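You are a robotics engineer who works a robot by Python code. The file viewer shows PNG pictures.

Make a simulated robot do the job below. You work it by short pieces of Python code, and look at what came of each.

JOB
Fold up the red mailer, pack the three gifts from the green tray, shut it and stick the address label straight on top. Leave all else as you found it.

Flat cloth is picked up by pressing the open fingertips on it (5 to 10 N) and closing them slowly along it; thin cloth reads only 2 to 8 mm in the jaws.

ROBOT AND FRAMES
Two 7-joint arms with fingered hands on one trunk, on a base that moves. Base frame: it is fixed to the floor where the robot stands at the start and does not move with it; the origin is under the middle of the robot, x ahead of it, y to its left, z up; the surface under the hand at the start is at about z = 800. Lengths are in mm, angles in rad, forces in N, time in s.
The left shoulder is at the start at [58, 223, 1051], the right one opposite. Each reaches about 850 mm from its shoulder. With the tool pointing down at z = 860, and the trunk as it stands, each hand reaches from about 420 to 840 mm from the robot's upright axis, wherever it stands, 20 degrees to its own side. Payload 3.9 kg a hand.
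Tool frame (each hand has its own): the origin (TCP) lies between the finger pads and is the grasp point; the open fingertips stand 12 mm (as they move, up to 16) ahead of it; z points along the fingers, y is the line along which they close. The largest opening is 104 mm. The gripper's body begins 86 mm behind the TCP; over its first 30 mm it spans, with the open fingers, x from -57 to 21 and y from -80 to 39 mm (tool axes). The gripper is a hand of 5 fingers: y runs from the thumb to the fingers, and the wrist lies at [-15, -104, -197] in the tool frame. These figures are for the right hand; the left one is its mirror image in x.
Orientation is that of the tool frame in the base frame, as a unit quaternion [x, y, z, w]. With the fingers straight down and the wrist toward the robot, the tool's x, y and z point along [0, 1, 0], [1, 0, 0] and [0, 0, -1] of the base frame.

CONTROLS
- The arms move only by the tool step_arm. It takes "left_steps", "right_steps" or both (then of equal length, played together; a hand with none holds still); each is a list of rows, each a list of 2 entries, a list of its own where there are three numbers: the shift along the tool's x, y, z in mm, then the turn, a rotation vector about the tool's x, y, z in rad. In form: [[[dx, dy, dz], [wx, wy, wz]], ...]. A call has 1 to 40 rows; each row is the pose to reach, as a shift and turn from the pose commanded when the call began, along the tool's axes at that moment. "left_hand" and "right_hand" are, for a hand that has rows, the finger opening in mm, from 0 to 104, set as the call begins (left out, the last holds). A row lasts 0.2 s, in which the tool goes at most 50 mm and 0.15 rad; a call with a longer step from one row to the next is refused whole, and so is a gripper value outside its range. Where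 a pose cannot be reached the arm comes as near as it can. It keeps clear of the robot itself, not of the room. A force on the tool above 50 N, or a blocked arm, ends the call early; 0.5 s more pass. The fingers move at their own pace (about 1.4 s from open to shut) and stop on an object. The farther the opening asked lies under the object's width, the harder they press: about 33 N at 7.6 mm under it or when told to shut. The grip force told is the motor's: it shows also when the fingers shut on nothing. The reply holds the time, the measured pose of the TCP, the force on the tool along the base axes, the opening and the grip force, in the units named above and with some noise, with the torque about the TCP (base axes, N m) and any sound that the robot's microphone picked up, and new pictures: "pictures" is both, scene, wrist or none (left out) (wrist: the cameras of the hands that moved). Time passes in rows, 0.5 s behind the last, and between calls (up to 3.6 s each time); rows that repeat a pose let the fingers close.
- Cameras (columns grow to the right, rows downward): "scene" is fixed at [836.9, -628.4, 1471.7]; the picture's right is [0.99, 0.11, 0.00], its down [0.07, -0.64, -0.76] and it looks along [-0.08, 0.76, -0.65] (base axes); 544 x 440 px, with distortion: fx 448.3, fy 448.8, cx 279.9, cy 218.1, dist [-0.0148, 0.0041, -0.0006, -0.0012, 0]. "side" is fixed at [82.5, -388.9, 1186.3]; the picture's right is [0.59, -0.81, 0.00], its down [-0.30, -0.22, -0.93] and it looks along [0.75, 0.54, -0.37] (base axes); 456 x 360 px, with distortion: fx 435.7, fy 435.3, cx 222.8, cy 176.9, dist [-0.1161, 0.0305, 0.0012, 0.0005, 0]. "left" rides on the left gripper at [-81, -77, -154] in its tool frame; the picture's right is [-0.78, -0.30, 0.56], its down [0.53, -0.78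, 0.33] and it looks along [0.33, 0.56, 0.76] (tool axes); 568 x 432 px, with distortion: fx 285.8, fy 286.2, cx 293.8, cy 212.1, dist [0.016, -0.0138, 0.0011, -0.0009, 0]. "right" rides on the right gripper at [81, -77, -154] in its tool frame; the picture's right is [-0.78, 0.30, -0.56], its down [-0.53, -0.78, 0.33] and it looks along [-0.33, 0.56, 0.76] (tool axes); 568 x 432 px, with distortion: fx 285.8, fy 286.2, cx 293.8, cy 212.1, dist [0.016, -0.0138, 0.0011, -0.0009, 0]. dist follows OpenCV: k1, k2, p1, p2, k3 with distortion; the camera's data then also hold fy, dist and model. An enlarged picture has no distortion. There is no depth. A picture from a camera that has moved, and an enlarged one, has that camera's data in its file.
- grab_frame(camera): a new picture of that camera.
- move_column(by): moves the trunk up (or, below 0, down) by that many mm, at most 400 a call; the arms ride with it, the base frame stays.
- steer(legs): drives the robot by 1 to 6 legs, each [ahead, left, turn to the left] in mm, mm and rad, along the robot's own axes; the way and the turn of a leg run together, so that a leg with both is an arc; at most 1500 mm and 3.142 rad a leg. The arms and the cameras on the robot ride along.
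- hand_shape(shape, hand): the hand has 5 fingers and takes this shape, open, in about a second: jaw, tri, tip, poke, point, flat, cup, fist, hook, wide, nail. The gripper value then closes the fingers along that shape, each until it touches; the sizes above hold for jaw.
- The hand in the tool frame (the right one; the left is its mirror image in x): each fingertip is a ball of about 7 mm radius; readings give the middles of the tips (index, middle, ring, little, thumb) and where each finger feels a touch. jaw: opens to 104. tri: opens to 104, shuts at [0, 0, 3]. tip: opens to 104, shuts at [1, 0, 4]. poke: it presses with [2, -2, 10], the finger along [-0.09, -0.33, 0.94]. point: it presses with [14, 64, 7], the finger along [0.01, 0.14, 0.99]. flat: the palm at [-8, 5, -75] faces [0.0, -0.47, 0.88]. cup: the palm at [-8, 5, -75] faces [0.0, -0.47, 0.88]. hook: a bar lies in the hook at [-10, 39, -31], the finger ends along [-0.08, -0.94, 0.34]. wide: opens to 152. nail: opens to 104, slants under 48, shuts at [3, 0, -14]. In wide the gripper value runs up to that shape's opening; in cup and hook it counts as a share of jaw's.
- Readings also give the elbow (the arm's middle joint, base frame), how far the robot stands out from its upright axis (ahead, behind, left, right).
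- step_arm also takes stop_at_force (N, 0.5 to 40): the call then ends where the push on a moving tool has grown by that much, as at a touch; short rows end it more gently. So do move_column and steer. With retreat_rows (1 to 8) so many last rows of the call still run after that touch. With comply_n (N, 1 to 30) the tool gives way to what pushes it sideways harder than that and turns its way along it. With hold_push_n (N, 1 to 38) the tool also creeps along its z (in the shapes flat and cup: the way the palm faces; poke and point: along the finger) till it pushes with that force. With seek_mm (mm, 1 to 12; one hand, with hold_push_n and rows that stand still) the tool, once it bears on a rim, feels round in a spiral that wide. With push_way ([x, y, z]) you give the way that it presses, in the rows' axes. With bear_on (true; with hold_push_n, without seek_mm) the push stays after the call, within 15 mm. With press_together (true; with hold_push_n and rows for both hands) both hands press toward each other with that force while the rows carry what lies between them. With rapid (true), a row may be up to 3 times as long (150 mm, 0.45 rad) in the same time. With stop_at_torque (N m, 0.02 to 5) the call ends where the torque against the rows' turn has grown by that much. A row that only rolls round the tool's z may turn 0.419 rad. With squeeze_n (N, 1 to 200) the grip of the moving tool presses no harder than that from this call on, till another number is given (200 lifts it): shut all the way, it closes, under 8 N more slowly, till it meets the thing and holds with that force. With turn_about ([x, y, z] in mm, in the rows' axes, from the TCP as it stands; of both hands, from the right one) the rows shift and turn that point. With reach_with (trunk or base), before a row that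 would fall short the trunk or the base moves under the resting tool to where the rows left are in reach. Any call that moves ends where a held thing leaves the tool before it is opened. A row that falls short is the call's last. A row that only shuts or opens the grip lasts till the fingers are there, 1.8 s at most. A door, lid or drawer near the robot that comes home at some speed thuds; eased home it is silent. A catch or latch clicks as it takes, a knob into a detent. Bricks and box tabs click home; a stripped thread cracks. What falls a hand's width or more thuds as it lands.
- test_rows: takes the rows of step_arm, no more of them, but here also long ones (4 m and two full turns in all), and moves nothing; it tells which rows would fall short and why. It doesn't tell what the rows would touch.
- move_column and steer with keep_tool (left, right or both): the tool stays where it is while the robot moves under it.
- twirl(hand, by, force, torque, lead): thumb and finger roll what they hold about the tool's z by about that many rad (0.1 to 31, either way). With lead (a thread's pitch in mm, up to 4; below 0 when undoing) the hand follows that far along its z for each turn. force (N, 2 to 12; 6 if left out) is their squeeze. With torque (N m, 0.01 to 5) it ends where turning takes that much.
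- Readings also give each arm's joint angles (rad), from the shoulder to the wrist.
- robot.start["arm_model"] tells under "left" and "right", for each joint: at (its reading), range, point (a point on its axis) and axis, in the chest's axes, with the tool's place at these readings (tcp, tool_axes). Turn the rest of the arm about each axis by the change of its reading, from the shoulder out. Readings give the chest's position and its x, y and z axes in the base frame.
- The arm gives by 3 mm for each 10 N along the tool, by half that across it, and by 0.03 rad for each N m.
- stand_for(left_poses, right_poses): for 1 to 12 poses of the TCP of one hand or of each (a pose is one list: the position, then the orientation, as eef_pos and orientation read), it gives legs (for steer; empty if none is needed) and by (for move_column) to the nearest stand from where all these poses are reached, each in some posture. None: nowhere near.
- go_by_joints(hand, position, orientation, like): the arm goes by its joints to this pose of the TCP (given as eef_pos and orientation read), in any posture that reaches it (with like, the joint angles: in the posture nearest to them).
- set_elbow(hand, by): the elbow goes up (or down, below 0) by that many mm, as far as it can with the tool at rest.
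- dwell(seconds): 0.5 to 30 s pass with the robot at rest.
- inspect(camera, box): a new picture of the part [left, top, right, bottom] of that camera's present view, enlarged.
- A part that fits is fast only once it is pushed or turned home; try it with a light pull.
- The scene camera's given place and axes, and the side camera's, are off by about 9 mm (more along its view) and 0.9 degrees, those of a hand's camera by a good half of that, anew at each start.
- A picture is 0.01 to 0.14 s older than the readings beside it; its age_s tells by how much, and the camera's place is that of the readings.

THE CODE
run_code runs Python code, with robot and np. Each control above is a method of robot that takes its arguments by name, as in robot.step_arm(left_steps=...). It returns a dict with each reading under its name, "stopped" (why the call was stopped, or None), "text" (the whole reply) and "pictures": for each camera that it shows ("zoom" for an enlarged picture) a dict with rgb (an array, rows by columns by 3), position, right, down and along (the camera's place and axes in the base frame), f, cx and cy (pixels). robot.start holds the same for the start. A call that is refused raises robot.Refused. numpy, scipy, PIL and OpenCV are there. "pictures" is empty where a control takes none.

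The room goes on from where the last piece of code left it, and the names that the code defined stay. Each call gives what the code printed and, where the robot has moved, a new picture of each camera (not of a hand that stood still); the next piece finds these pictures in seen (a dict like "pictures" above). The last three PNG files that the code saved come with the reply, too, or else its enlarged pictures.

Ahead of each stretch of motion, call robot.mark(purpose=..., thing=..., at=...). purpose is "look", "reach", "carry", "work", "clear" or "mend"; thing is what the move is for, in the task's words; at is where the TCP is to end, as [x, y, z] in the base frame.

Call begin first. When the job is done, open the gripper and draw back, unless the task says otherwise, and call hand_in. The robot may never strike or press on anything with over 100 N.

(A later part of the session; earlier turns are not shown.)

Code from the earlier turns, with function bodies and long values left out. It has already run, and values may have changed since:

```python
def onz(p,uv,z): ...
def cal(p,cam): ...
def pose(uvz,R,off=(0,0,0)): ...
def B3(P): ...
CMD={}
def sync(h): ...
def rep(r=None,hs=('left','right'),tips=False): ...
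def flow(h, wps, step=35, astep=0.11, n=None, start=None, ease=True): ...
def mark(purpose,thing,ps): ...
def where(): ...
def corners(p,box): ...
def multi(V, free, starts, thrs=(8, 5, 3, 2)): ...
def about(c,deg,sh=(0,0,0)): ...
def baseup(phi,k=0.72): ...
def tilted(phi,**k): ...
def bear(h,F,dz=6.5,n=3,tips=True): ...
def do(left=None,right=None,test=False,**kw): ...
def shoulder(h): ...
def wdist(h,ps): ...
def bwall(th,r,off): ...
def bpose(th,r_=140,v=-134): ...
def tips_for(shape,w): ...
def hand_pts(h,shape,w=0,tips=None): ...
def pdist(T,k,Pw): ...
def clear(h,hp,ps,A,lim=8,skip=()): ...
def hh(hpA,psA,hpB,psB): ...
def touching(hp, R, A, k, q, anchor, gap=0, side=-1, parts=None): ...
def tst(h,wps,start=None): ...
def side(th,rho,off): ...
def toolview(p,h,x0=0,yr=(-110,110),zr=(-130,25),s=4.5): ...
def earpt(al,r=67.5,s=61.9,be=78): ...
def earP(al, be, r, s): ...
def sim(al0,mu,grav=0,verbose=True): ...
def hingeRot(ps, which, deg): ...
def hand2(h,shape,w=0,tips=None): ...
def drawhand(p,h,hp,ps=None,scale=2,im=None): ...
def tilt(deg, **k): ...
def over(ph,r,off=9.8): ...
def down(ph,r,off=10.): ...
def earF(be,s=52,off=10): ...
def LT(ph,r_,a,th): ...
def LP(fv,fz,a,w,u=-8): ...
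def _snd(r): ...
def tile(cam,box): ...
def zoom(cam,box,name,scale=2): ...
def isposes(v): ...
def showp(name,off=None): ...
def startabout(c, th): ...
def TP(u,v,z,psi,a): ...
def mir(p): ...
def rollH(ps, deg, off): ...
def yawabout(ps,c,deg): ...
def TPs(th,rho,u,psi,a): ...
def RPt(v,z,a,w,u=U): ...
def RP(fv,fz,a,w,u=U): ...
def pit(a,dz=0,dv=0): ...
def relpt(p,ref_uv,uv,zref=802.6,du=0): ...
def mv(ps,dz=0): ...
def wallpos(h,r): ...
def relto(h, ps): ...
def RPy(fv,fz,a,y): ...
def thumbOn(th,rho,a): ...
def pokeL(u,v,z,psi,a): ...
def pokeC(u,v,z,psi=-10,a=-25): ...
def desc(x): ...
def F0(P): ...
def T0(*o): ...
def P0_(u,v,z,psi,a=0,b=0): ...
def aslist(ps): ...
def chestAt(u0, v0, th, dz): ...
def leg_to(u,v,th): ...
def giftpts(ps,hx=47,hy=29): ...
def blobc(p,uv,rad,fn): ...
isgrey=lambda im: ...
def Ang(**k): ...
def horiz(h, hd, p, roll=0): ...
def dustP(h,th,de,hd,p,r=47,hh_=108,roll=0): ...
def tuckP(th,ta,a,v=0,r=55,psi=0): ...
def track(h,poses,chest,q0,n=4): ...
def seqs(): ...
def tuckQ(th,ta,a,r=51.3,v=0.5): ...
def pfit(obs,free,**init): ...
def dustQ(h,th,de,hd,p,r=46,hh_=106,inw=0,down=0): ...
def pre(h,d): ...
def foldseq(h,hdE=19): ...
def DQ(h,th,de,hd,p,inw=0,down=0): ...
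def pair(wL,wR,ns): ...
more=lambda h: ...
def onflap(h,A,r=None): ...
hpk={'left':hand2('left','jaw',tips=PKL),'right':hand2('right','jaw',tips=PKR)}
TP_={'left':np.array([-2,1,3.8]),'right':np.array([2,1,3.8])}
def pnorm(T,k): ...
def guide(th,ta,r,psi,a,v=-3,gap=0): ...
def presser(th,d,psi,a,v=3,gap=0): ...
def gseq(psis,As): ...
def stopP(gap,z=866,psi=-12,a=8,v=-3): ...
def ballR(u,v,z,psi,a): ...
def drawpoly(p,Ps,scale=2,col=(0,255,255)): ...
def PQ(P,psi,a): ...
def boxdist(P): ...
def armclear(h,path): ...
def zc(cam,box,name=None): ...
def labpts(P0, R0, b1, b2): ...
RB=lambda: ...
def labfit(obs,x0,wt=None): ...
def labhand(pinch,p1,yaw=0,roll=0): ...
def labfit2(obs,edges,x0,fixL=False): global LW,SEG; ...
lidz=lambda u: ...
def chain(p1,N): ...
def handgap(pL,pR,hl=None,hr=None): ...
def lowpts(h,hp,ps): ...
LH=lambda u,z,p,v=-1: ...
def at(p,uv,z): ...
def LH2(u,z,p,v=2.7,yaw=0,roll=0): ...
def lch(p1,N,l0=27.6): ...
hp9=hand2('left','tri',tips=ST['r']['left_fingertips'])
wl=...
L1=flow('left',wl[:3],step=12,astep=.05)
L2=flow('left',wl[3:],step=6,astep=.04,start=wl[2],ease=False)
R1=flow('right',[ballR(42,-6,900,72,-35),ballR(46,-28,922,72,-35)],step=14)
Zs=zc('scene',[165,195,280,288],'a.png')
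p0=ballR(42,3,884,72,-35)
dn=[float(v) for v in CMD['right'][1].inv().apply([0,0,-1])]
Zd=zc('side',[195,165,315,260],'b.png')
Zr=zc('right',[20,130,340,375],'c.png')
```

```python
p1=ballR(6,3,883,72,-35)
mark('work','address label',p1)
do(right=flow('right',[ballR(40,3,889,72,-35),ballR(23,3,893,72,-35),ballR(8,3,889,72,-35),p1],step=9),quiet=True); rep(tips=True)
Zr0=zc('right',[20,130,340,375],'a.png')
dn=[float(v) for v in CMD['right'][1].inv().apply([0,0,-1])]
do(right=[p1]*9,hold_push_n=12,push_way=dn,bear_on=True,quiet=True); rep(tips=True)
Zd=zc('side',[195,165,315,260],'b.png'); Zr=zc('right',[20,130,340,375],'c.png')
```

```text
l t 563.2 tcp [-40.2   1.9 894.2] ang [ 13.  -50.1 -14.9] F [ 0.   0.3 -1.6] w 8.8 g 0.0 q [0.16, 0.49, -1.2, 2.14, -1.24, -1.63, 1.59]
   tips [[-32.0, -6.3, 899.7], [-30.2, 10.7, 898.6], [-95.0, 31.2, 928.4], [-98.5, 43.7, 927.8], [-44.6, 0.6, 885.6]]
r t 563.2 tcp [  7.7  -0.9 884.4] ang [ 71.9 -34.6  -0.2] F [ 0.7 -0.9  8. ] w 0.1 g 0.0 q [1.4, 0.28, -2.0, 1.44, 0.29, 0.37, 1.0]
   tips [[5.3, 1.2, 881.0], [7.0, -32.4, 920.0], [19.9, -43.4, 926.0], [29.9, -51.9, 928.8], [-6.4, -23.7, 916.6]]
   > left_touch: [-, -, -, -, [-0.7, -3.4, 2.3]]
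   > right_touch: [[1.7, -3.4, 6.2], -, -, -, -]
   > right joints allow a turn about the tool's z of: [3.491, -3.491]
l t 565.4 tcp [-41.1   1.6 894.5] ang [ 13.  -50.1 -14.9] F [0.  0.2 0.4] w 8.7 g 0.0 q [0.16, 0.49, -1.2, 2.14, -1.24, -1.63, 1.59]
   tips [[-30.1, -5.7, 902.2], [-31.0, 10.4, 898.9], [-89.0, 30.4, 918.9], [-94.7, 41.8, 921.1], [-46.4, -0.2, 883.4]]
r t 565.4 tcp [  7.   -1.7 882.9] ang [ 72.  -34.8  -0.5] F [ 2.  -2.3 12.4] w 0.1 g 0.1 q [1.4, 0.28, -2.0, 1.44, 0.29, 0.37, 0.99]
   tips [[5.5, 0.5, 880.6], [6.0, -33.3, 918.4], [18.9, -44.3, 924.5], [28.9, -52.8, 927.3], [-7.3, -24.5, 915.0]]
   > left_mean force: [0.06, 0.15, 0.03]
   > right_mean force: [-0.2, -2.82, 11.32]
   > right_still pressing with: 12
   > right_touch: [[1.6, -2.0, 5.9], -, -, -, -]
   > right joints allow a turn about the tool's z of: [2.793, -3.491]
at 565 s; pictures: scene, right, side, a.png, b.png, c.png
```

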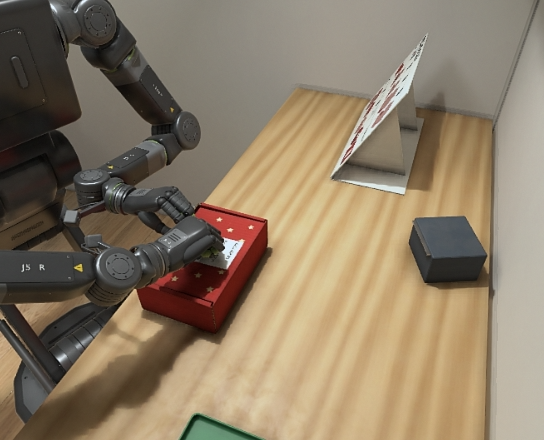

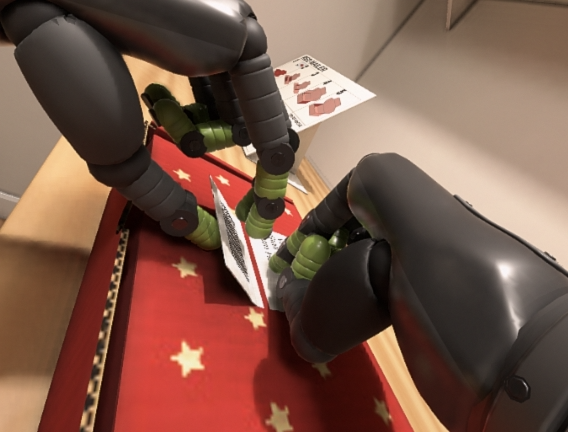

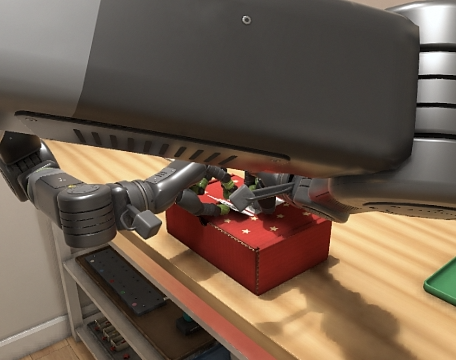

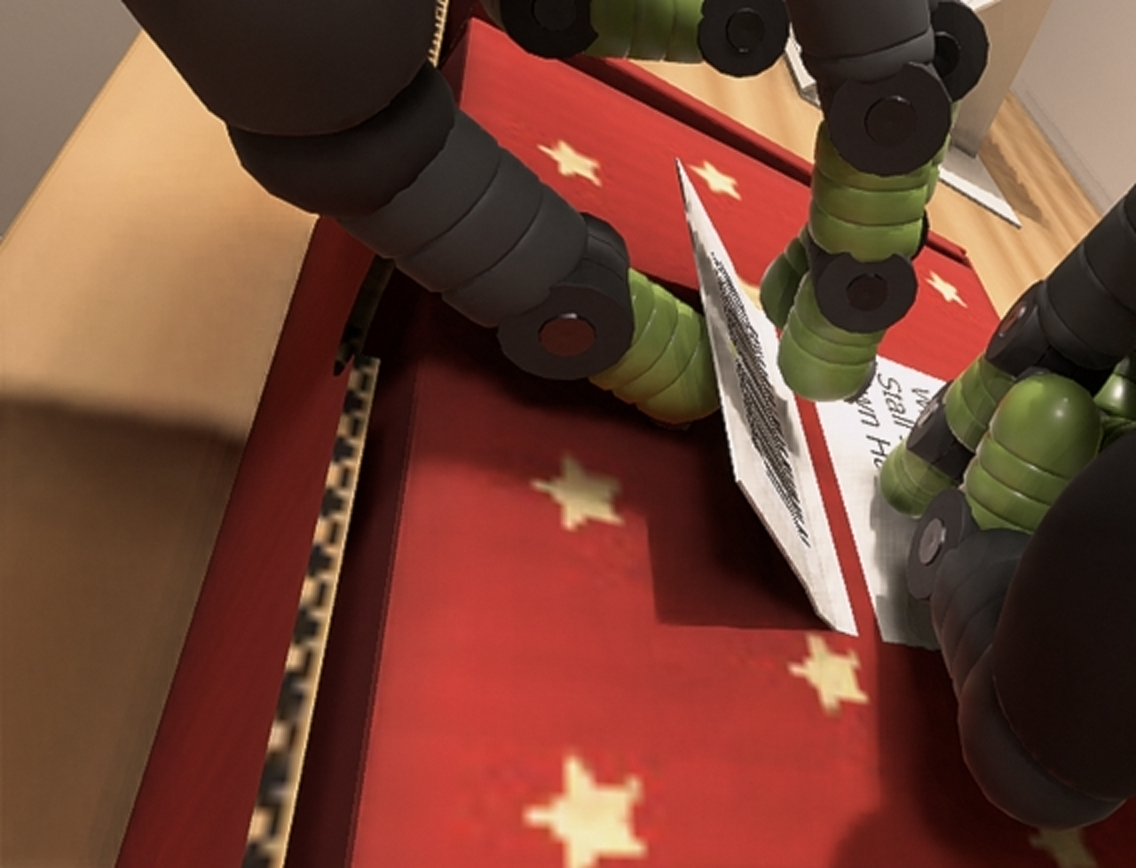

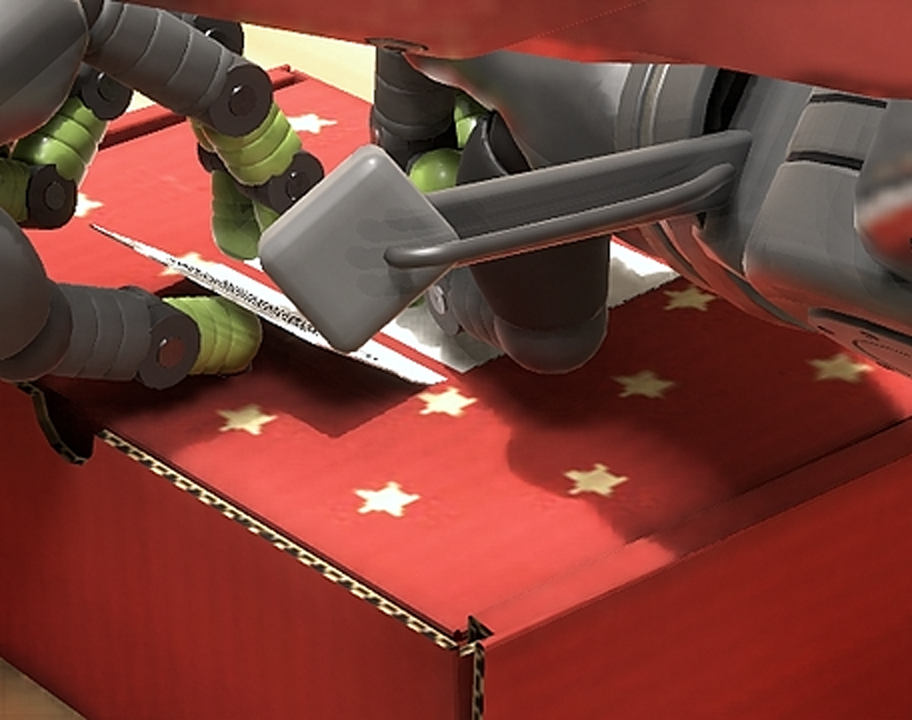

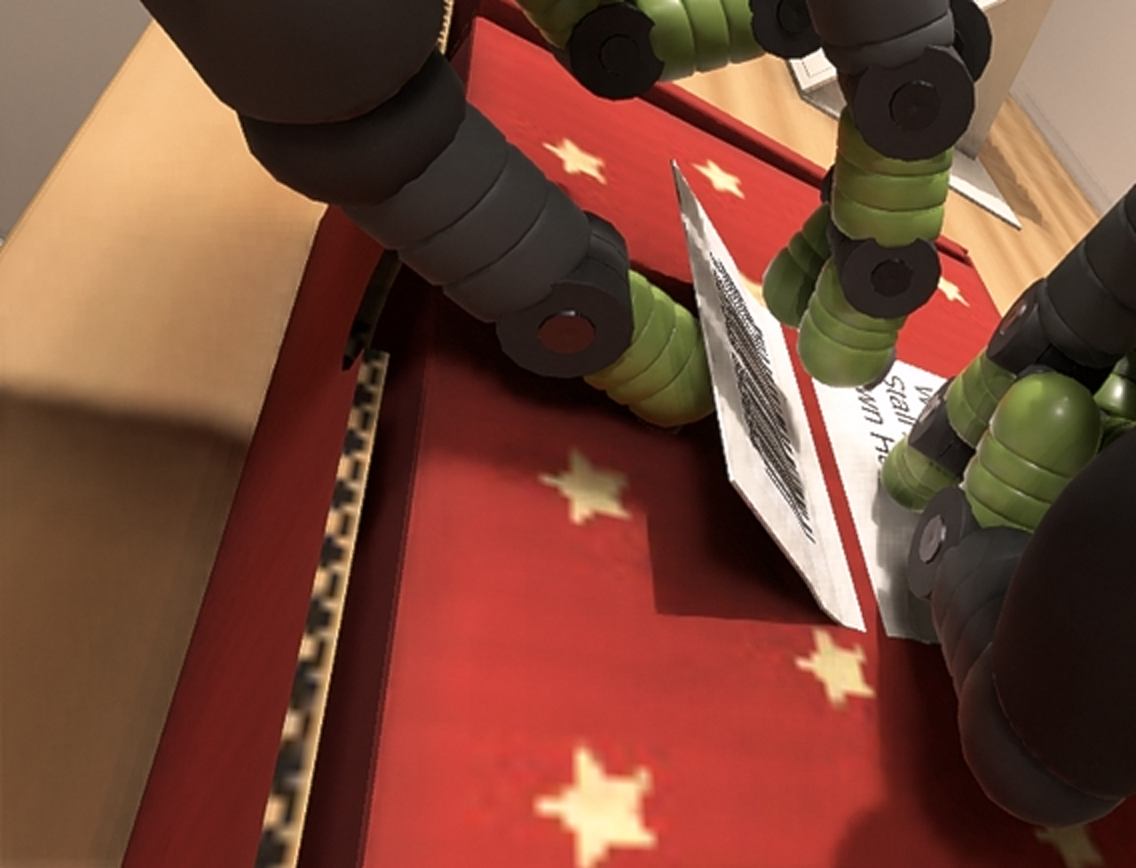

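```python
w=LH2(-60,899,33)
mark('clear','address label',w)
do(left=flow('left',[w],step=3.5),stop_at_force=5,quiet=True); rep(tips=True)
Zd=zc('side',[195,165,315,260],'b.png'); Zr=zc('right',[20,130,340,375],'c.png'); Zl=zc('left',[240,215,420,352],'a.png')
```

```text
l t 568.0 tcp [-58.9   1.6 901.1] ang [ 13.  -50.2 -15. ] F [-0.6 -0.2  0.1] w 8.7 g 0.1 q [0.13, 0.48, -1.22, 2.18, -1.28, -1.66, 1.56]
   tips [[-48.0, -5.8, 908.8], [-48.9, 10.4, 905.5], [-106.8, 30.4, 925.4], [-112.6, 41.8, 927.6], [-64.2, -0.3, 890.0]]
r t 568.0 tcp [  6.6  -3.8 881.6] ang [ 71.9 -34.7  -0.5] F [-1.  -5.9 10.6] w 0.1 g 0.2 q [1.4, 0.29, -2.0, 1.44, 0.29, 0.37, 0.99]
   tips [[6.7, -0.1, 879.3], [5.5, -35.3, 917.2], [18.4, -46.3, 923.2], [28.4, -54.9, 926.1], [-7.8, -26.5, 913.7]]
   > right_still pressing with: 12
   > right_touch: [[1.8, 0.2, 6.8], -, -, -, -]
   > left joints allow a turn about the tool's z of: [5.411, -1.222]
at 568 s; pictures: scene, left, side, b.png, c.png, a.png
```

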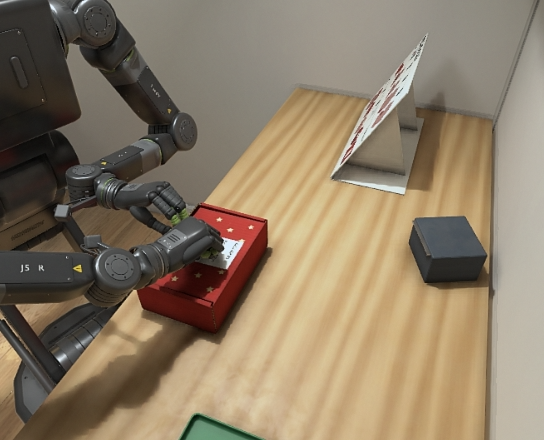

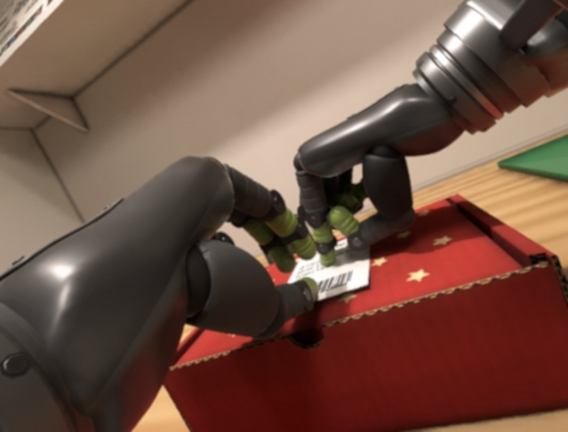

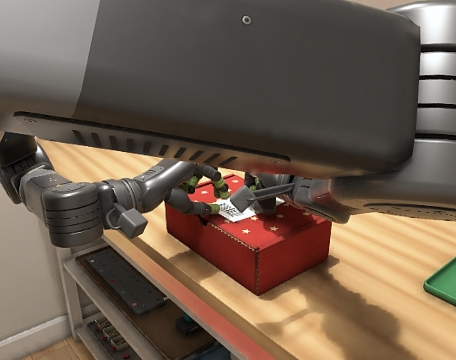

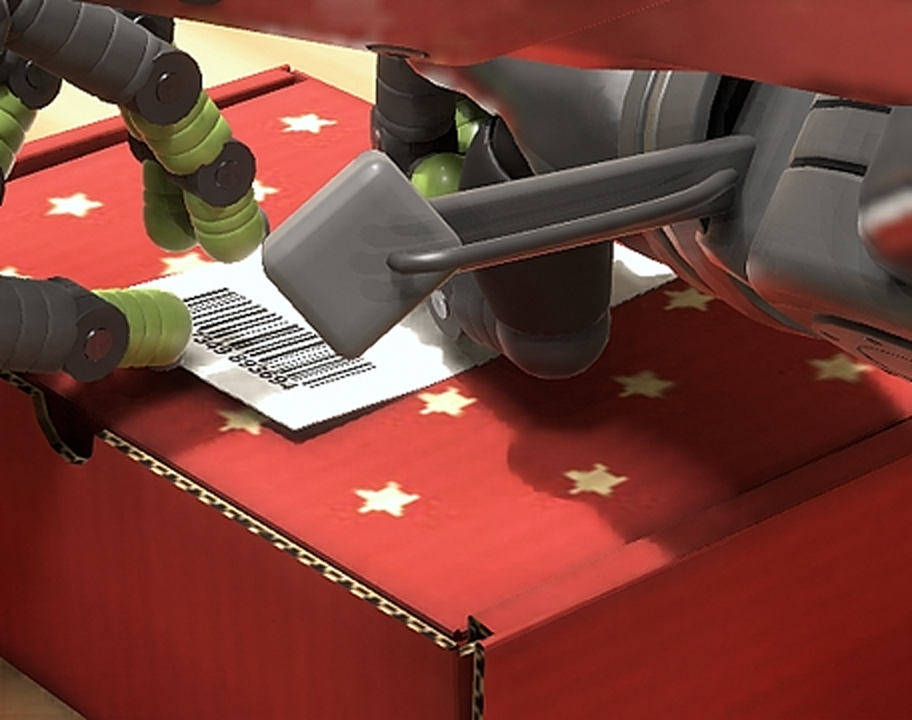

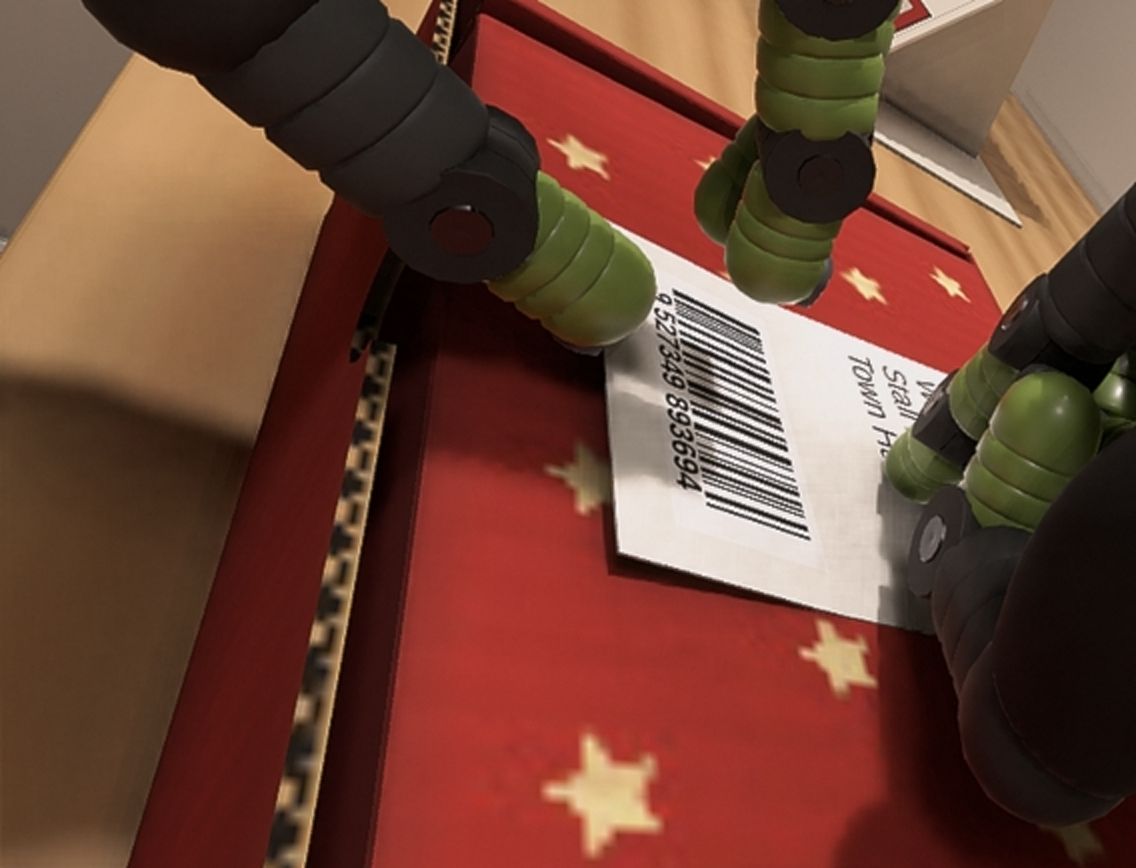

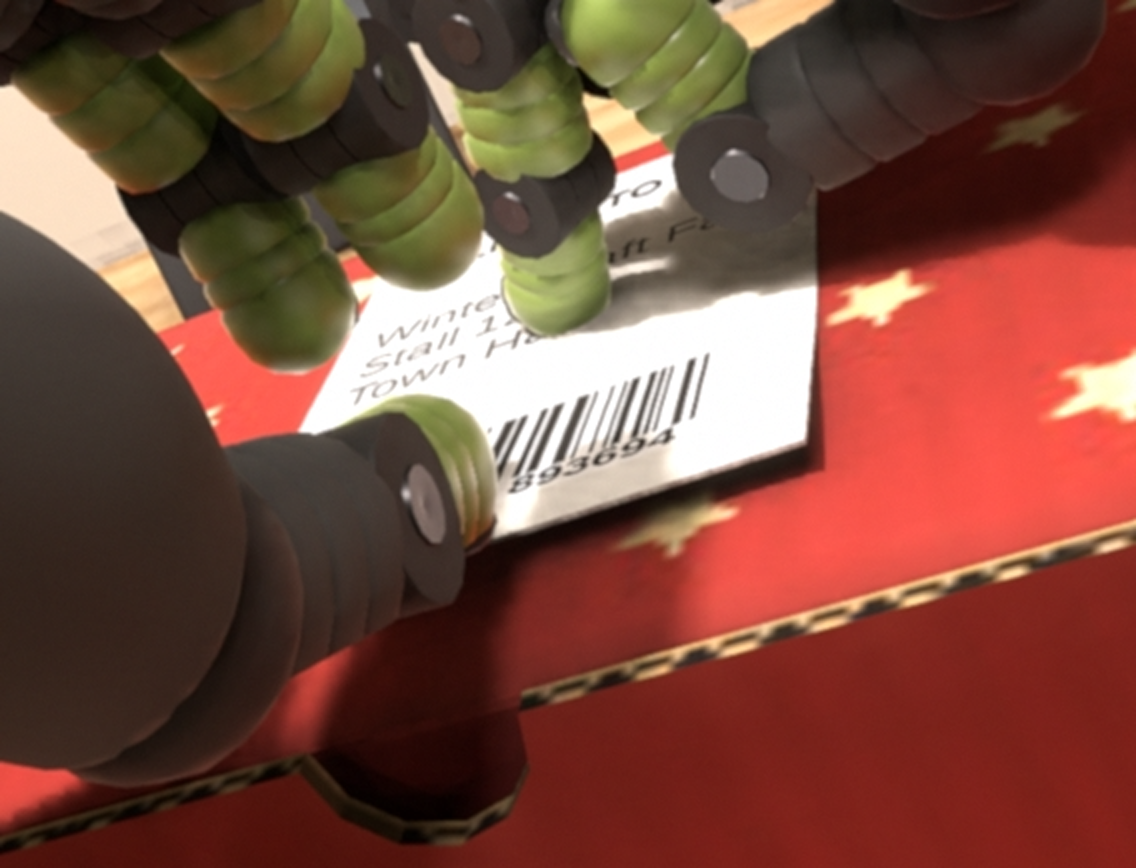

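```python
sync('right'); print(B3(CMD['right'][0]+CMD['right'][1].apply(TP_['right'])))
wl=[LH2(-82,930,33,v=22),pose((-85,110,985),(5,-42)),pose((-75,200,1010),(-5,-35))]
L1=flow('left',wl,step=28,astep=.07)
p2=ballR(-36,3,883.5,72,-35)
R1=flow('right',[ballR(4,0,890,72,-35),ballR(-14,2,896,72,-35),ballR(-33,3,891,72,-35),p2],step=6.5)
print(len(L1),len(R1))
n=max(len(L1),len(R1)); L1+= [L1[-1]]*(n-len(L1)); R1+=[R1[-1]]*(n-len(R1))
hp60=hand2('left','tri',40)
print([handgap(a,b,hl=hp60 if i>3 else hp9) for i,(a,b) in enumerate(zip(L1,R1))])
print([round(wdist('left',p)) for p in L1],[round(wdist('right',p)) for p in R1])
print(lowpts('right',hpk['right'],p2))
_=do(left=L1,right=R1,test=True)
```

```text
[ 5.64322954e+00 -3.77554705e-01  8.79029469e+02]
11 12
[(np.float64(39.3), np.str_('index'), np.str_('index')), (np.float64(53.8), np.str_('index'), np.str_('index')), (np.float64(61.5), np.str_('index'), np.str_('index')), (np.float64(70.6), np.str_('index'), np.str_('index')), (np.float64(82.6), np.str_('index'), np.str_('index')), (np.float64(101.6), np.str_('index'), np.str_('index')), (np.float64(122.2), np.str_('index'), np.str_('index')), (np.float64(143.5), np.str_('index'), np.str_('index')), (np.float64(165.6), np.str_('index'), np.str_('index')), (np.float64(182.4), np.str_('index'), np.str_('index')), (np.float64(190.6), np.str_('index'), np.str_('index')), (np.float64(191.3), np.str_('index'), np.str_('index'))]
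[317, 294, 265, 238, 212, 188, 161, 138, 125, 123, 124, 124] [503, 501, 497, 492, 486, 481, 476, 472, 468, 466, 467, 467]
{'index': 2.3, 'middle': 24.0}
12 rows: left hand would fall short: row 4, 5, 6, 7, 8, 9, 10, 11, 12 (row 4: the arm would meet the robot's body; short by 4.0 mm and 0.017 rad; the last pose is in reach with the trunk moved by -300.0 mm; with reach_with the robot looks for a place from which the rows are in reach)
left fingertips at the last pose, as now bent (base frame): [[628.0, 165.0, 1012.0], [634.0, 181.0, 1011.0], [594.0, 215.0, 1049.0], [594.0, 227.0, 1055.0], [613.0, 181.0, 999.0]]
right fingertips at the last pose, as now bent (base frame): [[605.0, -19.0, 878.0], [596.0, -53.0, 916.0], [605.0, -68.0, 921.0], [612.0, -79.0, 925.0], [585.0, -42.0, 912.0]]
at 568 s; pictures: scene, side
```

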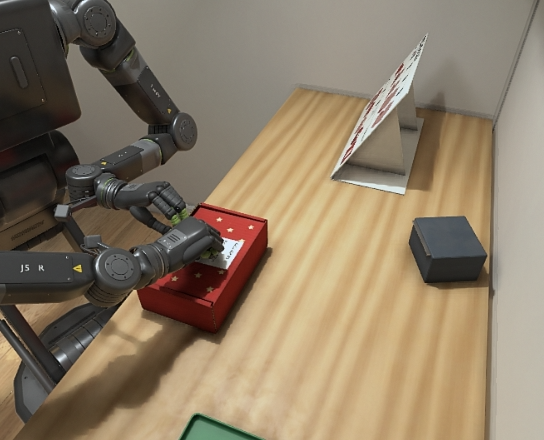

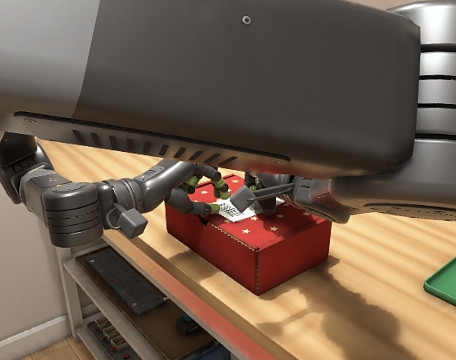

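```python
wl=[LH2(-62,922,33,v=22),pose((-30,110,948),(8,-52)),pose((45,220,965),(0,-52))]
L1=flow('left',wl,step=28,astep=.07)
R1=flow('right',[ballR(4,0,890,72,-35),ballR(-14,2,896,72,-35),ballR(-33,3,891,72,-35),p2],step=6.5)
n=max(len(L1),len(R1)); print(len(L1),len(R1)); L1+= [L1[-1]]*(n-len(L1)); R1+=[R1[-1]]*(n-len(R1))
print([float(handgap(a,b,hl=hp60 if i>1 else hp9)[0]) for i,(a,b) in enumerate(zip(L1,R1))])
print([round(wdist('left',p)) for p in L1])
print([lowpts('left',hand2('left','tri',min(60,9+15*(i+1))),p) for i,p in enumerate(L1)])
_=do(left=L1,right=R1,test=True)
print('card foot',B3(onz(cal(seen['scene'],'scene'),(332,179),800)),B3(onz(cal(seen['scene'],'scene'),(406,193),800)))
```

```text
12 12
[33.6, 40.7, 42.9, 55.9, 74.3, 96.1, 113.7, 124.2, 126.2, 132.2, 139.4, 143.0]
[316, 294, 282, 273, 266, 259, 251, 248, 250, 257, 264, 268]
[{'thumb': 14.5}, {'thumb': 21.2}, {'thumb': 22.6}, {}, {}, {}, {}, {}, {}, {}, {}, {}]
12 rows: every row is in reach
left fingertips at the last pose, as now bent (base frame): [[749.0, 153.0, 971.0], [753.0, 169.0, 970.0], [702.0, 201.0, 992.0], [699.0, 214.0, 995.0], [736.0, 165.0, 952.0]]
right fingertips at the last pose, as now bent (base frame): [[605.0, -19.0, 878.0], [596.0, -53.0, 916.0], [605.0, -68.0, 921.0], [612.0, -79.0, 925.0], [585.0, -42.0, 912.0]]
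card foot [134.58544093 417.26499411 800.        ] [324.52348772 427.70359067 800.        ]
at 568 s; pictures: scene, side
```

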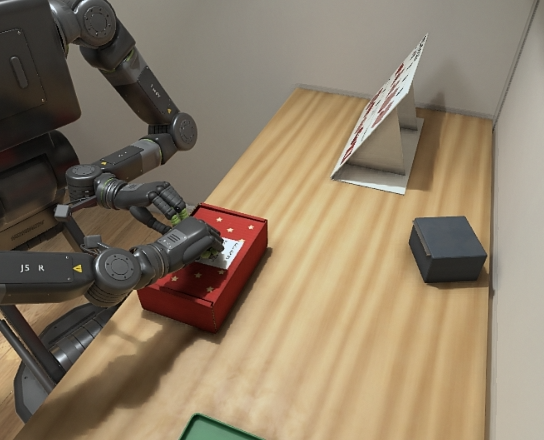

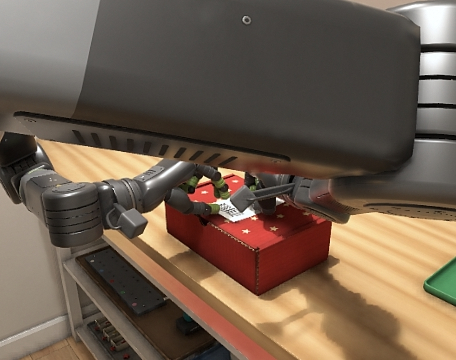

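```python
R1=flow('right',[ballR(5,0,890,72,-35),ballR(-15,2,896,72,-35),ballR(-35,3,892,72,-35),p2],step=6.5,n=len(L1))
mark('clear','address label',wl[-1])
do(left=L1,right=R1,left_hand=50,quiet=True); rep(tips=True)
Zr0=zc('right',[20,130,340,375],'a.png')
mark('work','address label',p2)
dn=[float(v) for v in CMD['right'][1].inv().apply([0,0,-1])]
do(right=[p2]*9,hold_push_n=11,push_way=dn,quiet=True); rep(hs=('right',),tips=True)
Zl=zc('left',[284,100,568,316],'b.png'); Zr=zc('right',[20,130,340,375],'c.png')
```

```text
l t 571.4 tcp [ 45.7 219.3 963.2] ang [  0.  -52.1  -0.5] F [-0.8  0.7  0. ] w 48.3 g 0.1 q [0.04, 1.4, -0.9, 2.4, -0.86, -1.42, 1.97]
   tips [[69.0, 210.4, 985.3], [68.5, 227.2, 985.8], [-1.7, 245.3, 991.3], [-7.2, 256.4, 995.2], [27.9, 218.7, 936.6]]
r t 571.4 tcp [-35.2   2.7 882. ] ang [ 71.9 -34.7   0.6] F [-0.3 -0.4  4.1] w 0.1 g 0.1 q [1.37, 0.36, -1.98, 1.61, 0.28, 0.27, 0.95]
   tips [[-36.4, 6.1, 880.5], [-35.3, -29.0, 917.4], [-22.3, -39.9, 923.2], [-12.1, -48.3, 925.8], [-48.7, -20.3, 914.2]]
   > right_touch: [[2.0, -2.4, 6.8], -, -, -, -]
   > left joints allow a turn about the tool's z of: [2.618, -2.269]
   > right joints allow a turn about the tool's z of: [3.316, -3.491]
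r t 573.4 tcp [-34.7   2.2 881.9] ang [ 71.9 -35.    0.3] F [ 0.7 -0.  10.6] w 0.1 g 0.0 q [1.36, 0.36, -1.97, 1.6, 0.28, 0.28, 0.94]
   tips [[-35.9, 5.6, 880.4], [-35.1, -29.6, 917.2], [-22.2, -40.6, 923.0], [-12.1, -49.1, 925.7], [-48.5, -20.9, 914.0]]
   > left_mean force: [-0.08, 0.08, 0.06]
   > right_mean force: [-0.06, -1.5, 9.63]
   > right_touch: [[2.3, 0.9, 7.8], -, -, -, -]
   > right joints allow a turn about the tool's z of: [3.316, -3.491]
at 573 s; pictures: scene, right, left, side, a.png, b.png, c.png
```

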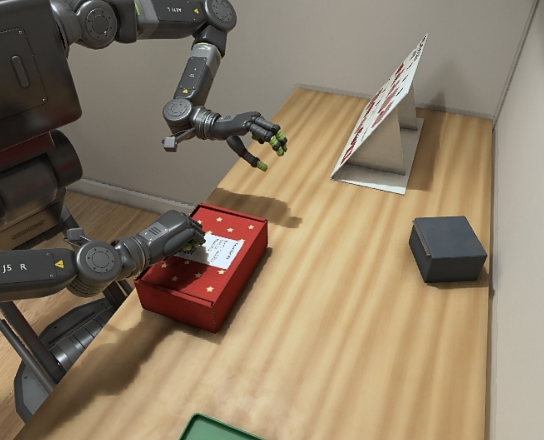

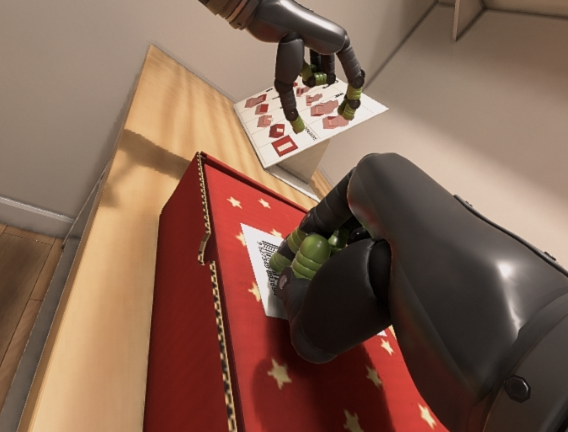

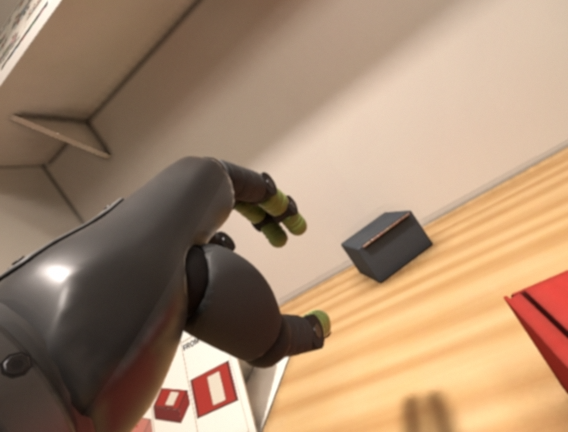

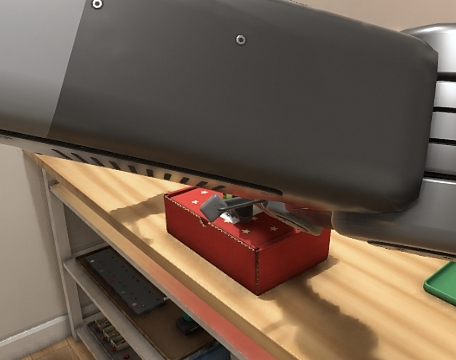

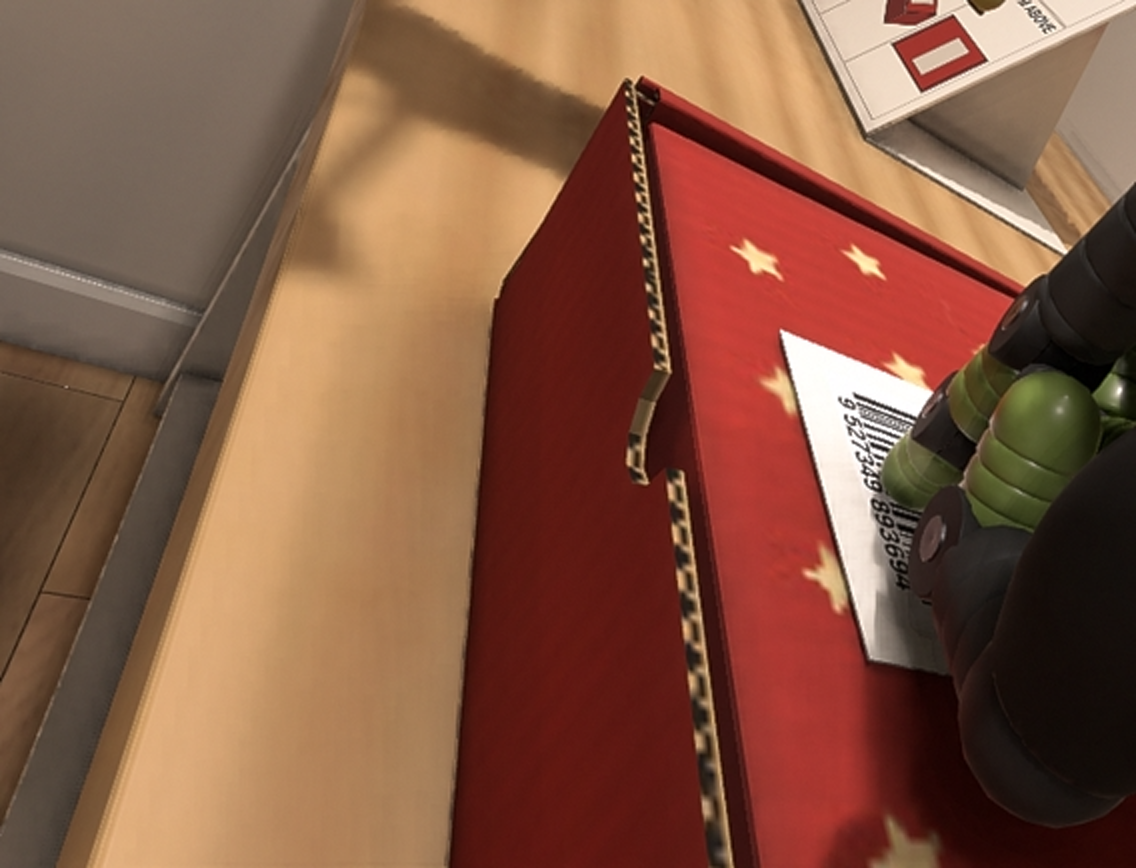

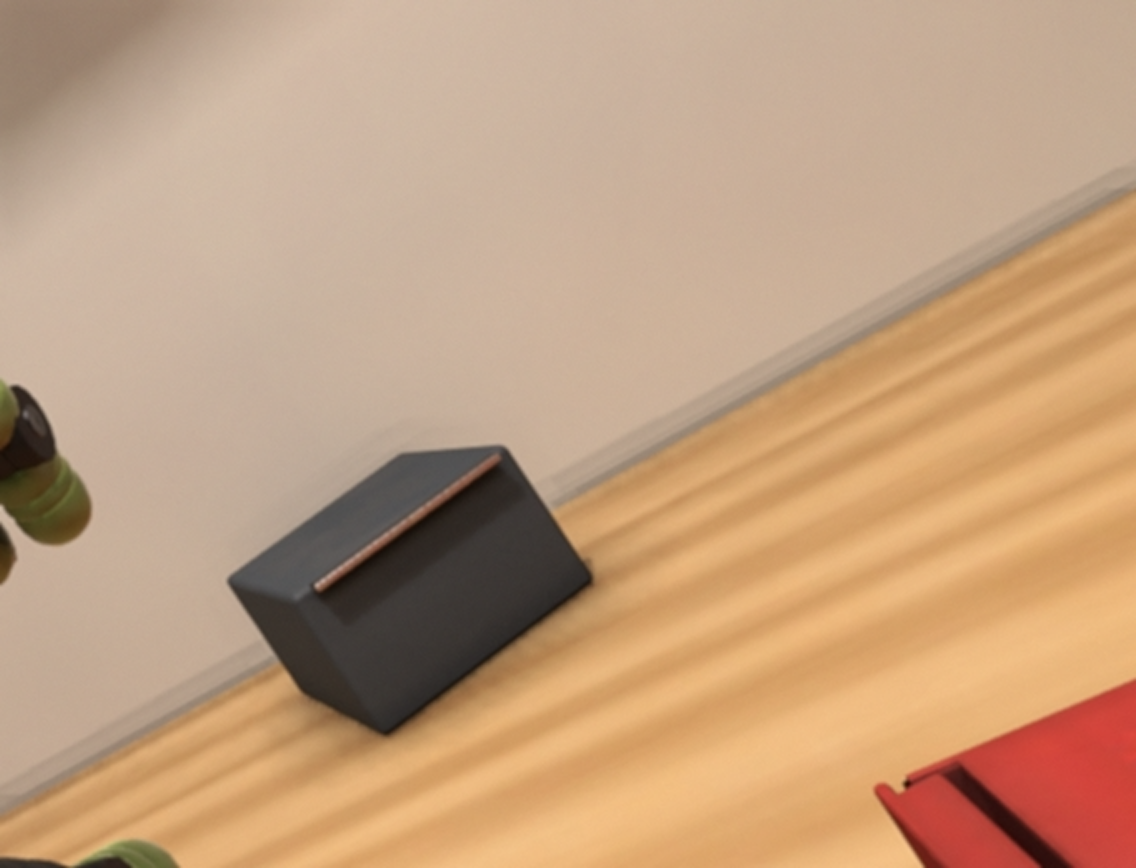

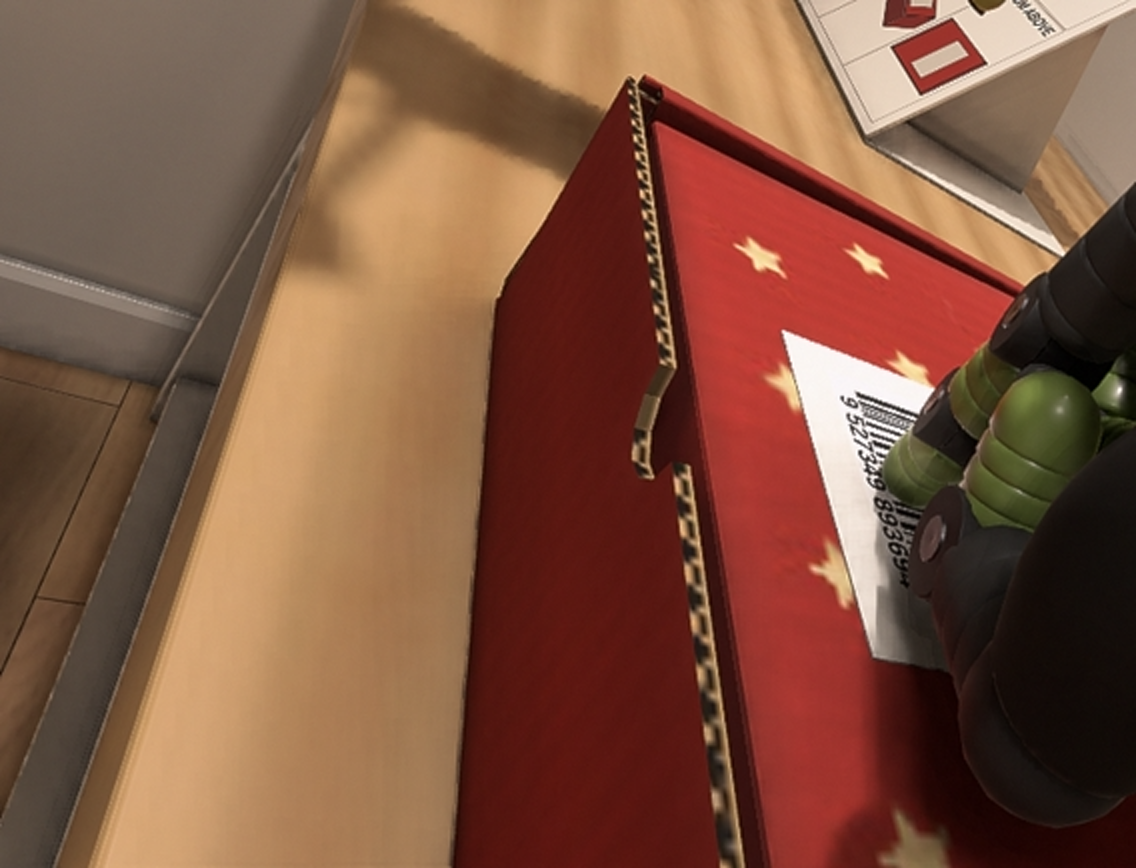

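```python
Zs=zc('scene',[165,210,260,287],'a.png'); Zs2=zc('scene',[205,230,255,275],'b.png')
```

```text
at 573 s; pictures: a.png, b.png
```

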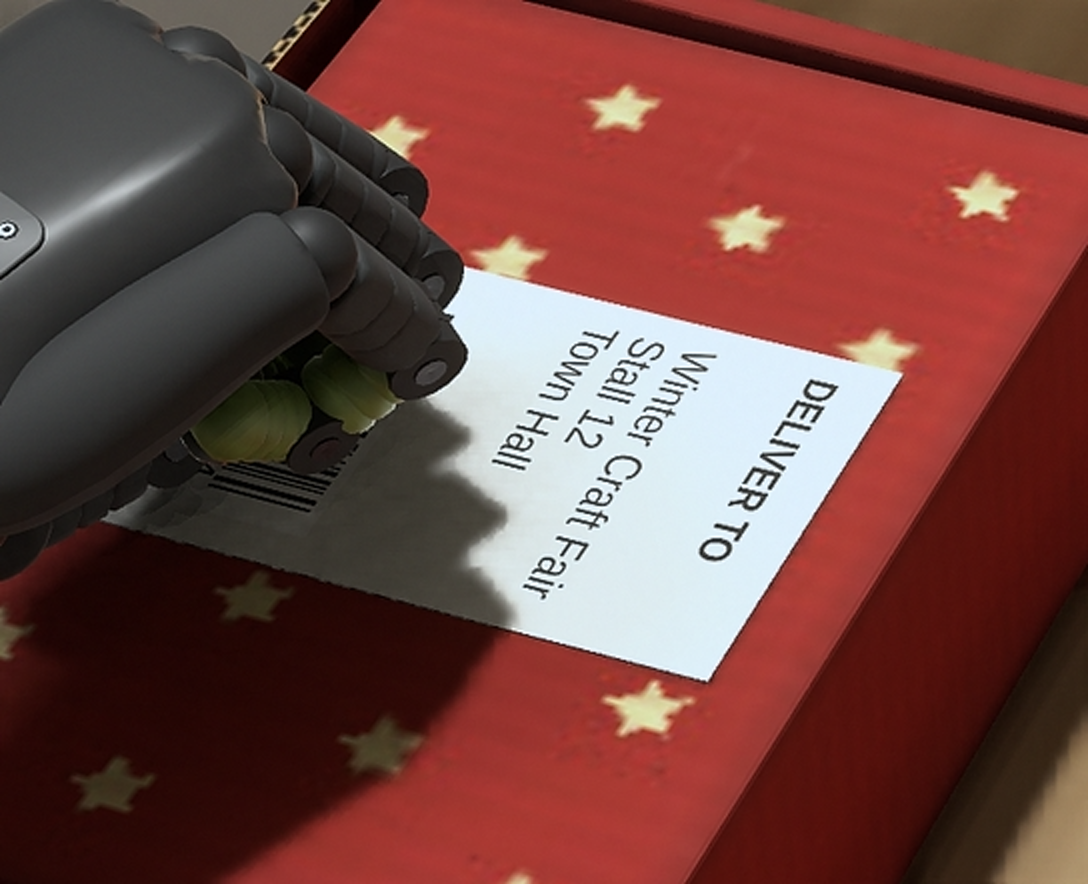

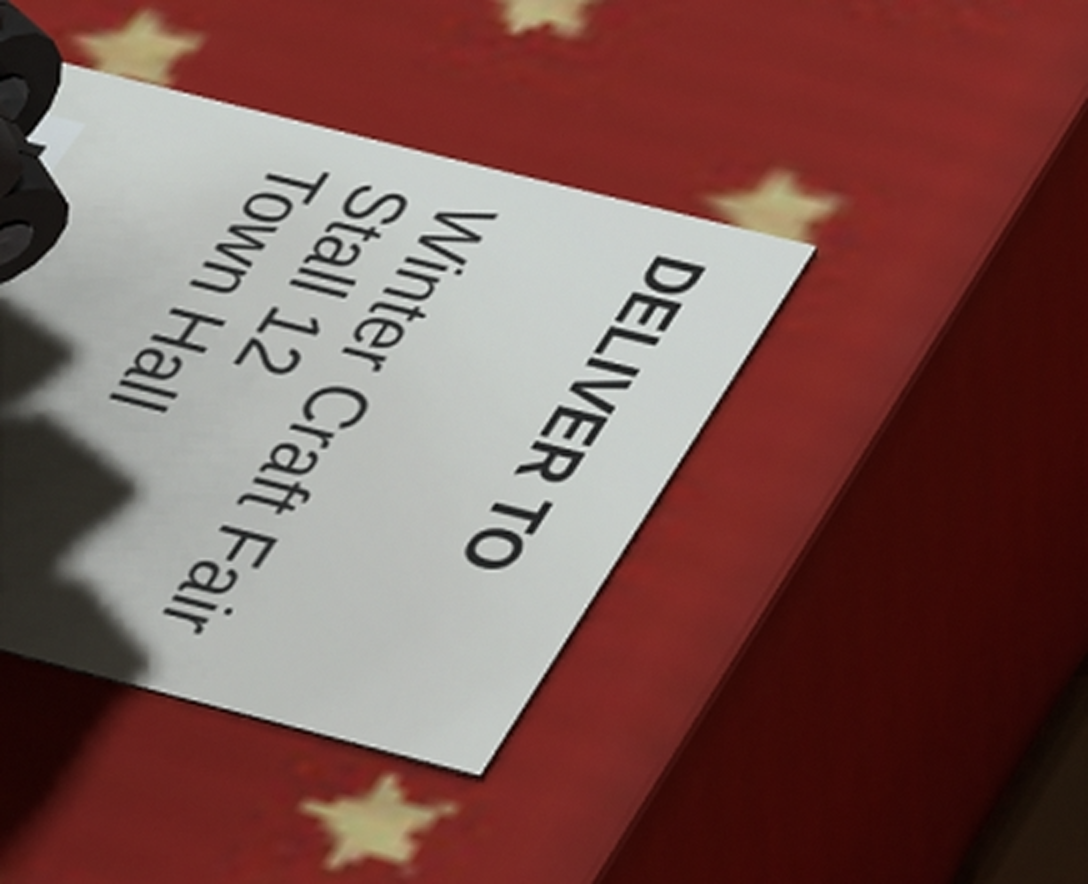

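```python
p3=ballR(42,4,885.5,72,-35)
mark('work','address label',p3)
do(right=flow('right',[ballR(-34,5,892,72,-35),ballR(3,4,902,72,-35),ballR(40,4,895,72,-35),p3],step=14),quiet=True); rep(hs=('right',),tips=True)
Zr0=zc('right',[60,150,340,365],'a.png')
dn=[float(v) for v in CMD['right'][1].inv().apply([0,0,-1])]
do(right=[p3]*8,hold_push_n=11,push_way=dn,quiet=True); rep(hs=('right',),tips=True)
Zd=zc('side',[195,165,315,260],'b.png')
```

```text
r t 575.8 tcp [ 43.3   1.7 884. ] ang [ 72.3 -34.8   0.1] F [-0.4 -0.4  4.5] w 0.1 g 0.1 q [1.42, 0.19, -2.03, 1.25, 0.29, 0.49, 1.06]
   tips [[42.6, 3.7, 881.7], [43.0, -29.9, 919.4], [56.1, -40.8, 925.3], [66.2, -49.2, 928.0], [29.6, -21.3, 916.1]]
   > right_touch: [[2.1, -2.1, 7.6], -, -, -, -]
   > right joints allow a turn about the tool's z of: [2.967, -3.316]
r t 577.5 tcp [4.340e+01 6.000e-01 8.843e+02] ang [ 72.2 -35.   -0. ] F [-1.6 -3.3 11.8] w 0.1 g 0.1 q [1.41, 0.19, -2.02, 1.24, 0.29, 0.5, 1.06]
   tips [[42.0, 3.2, 882.4], [42.8, -31.1, 919.7], [55.8, -42.1, 925.5], [65.9, -50.5, 928.3], [29.4, -22.5, 916.3]]
   > left_mean force: [-0.09, 0.02, -0.09]
   > right_mean force: [-2.35, -1.98, 9.81]
   > right_touch: [[3.0, 1.3, 9.4], -, -, -, -]
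   > right joints allow a turn about the tool's z of: [2.967, -3.316]
at 578 s; pictures: scene, right, side, a.png, b.png
```

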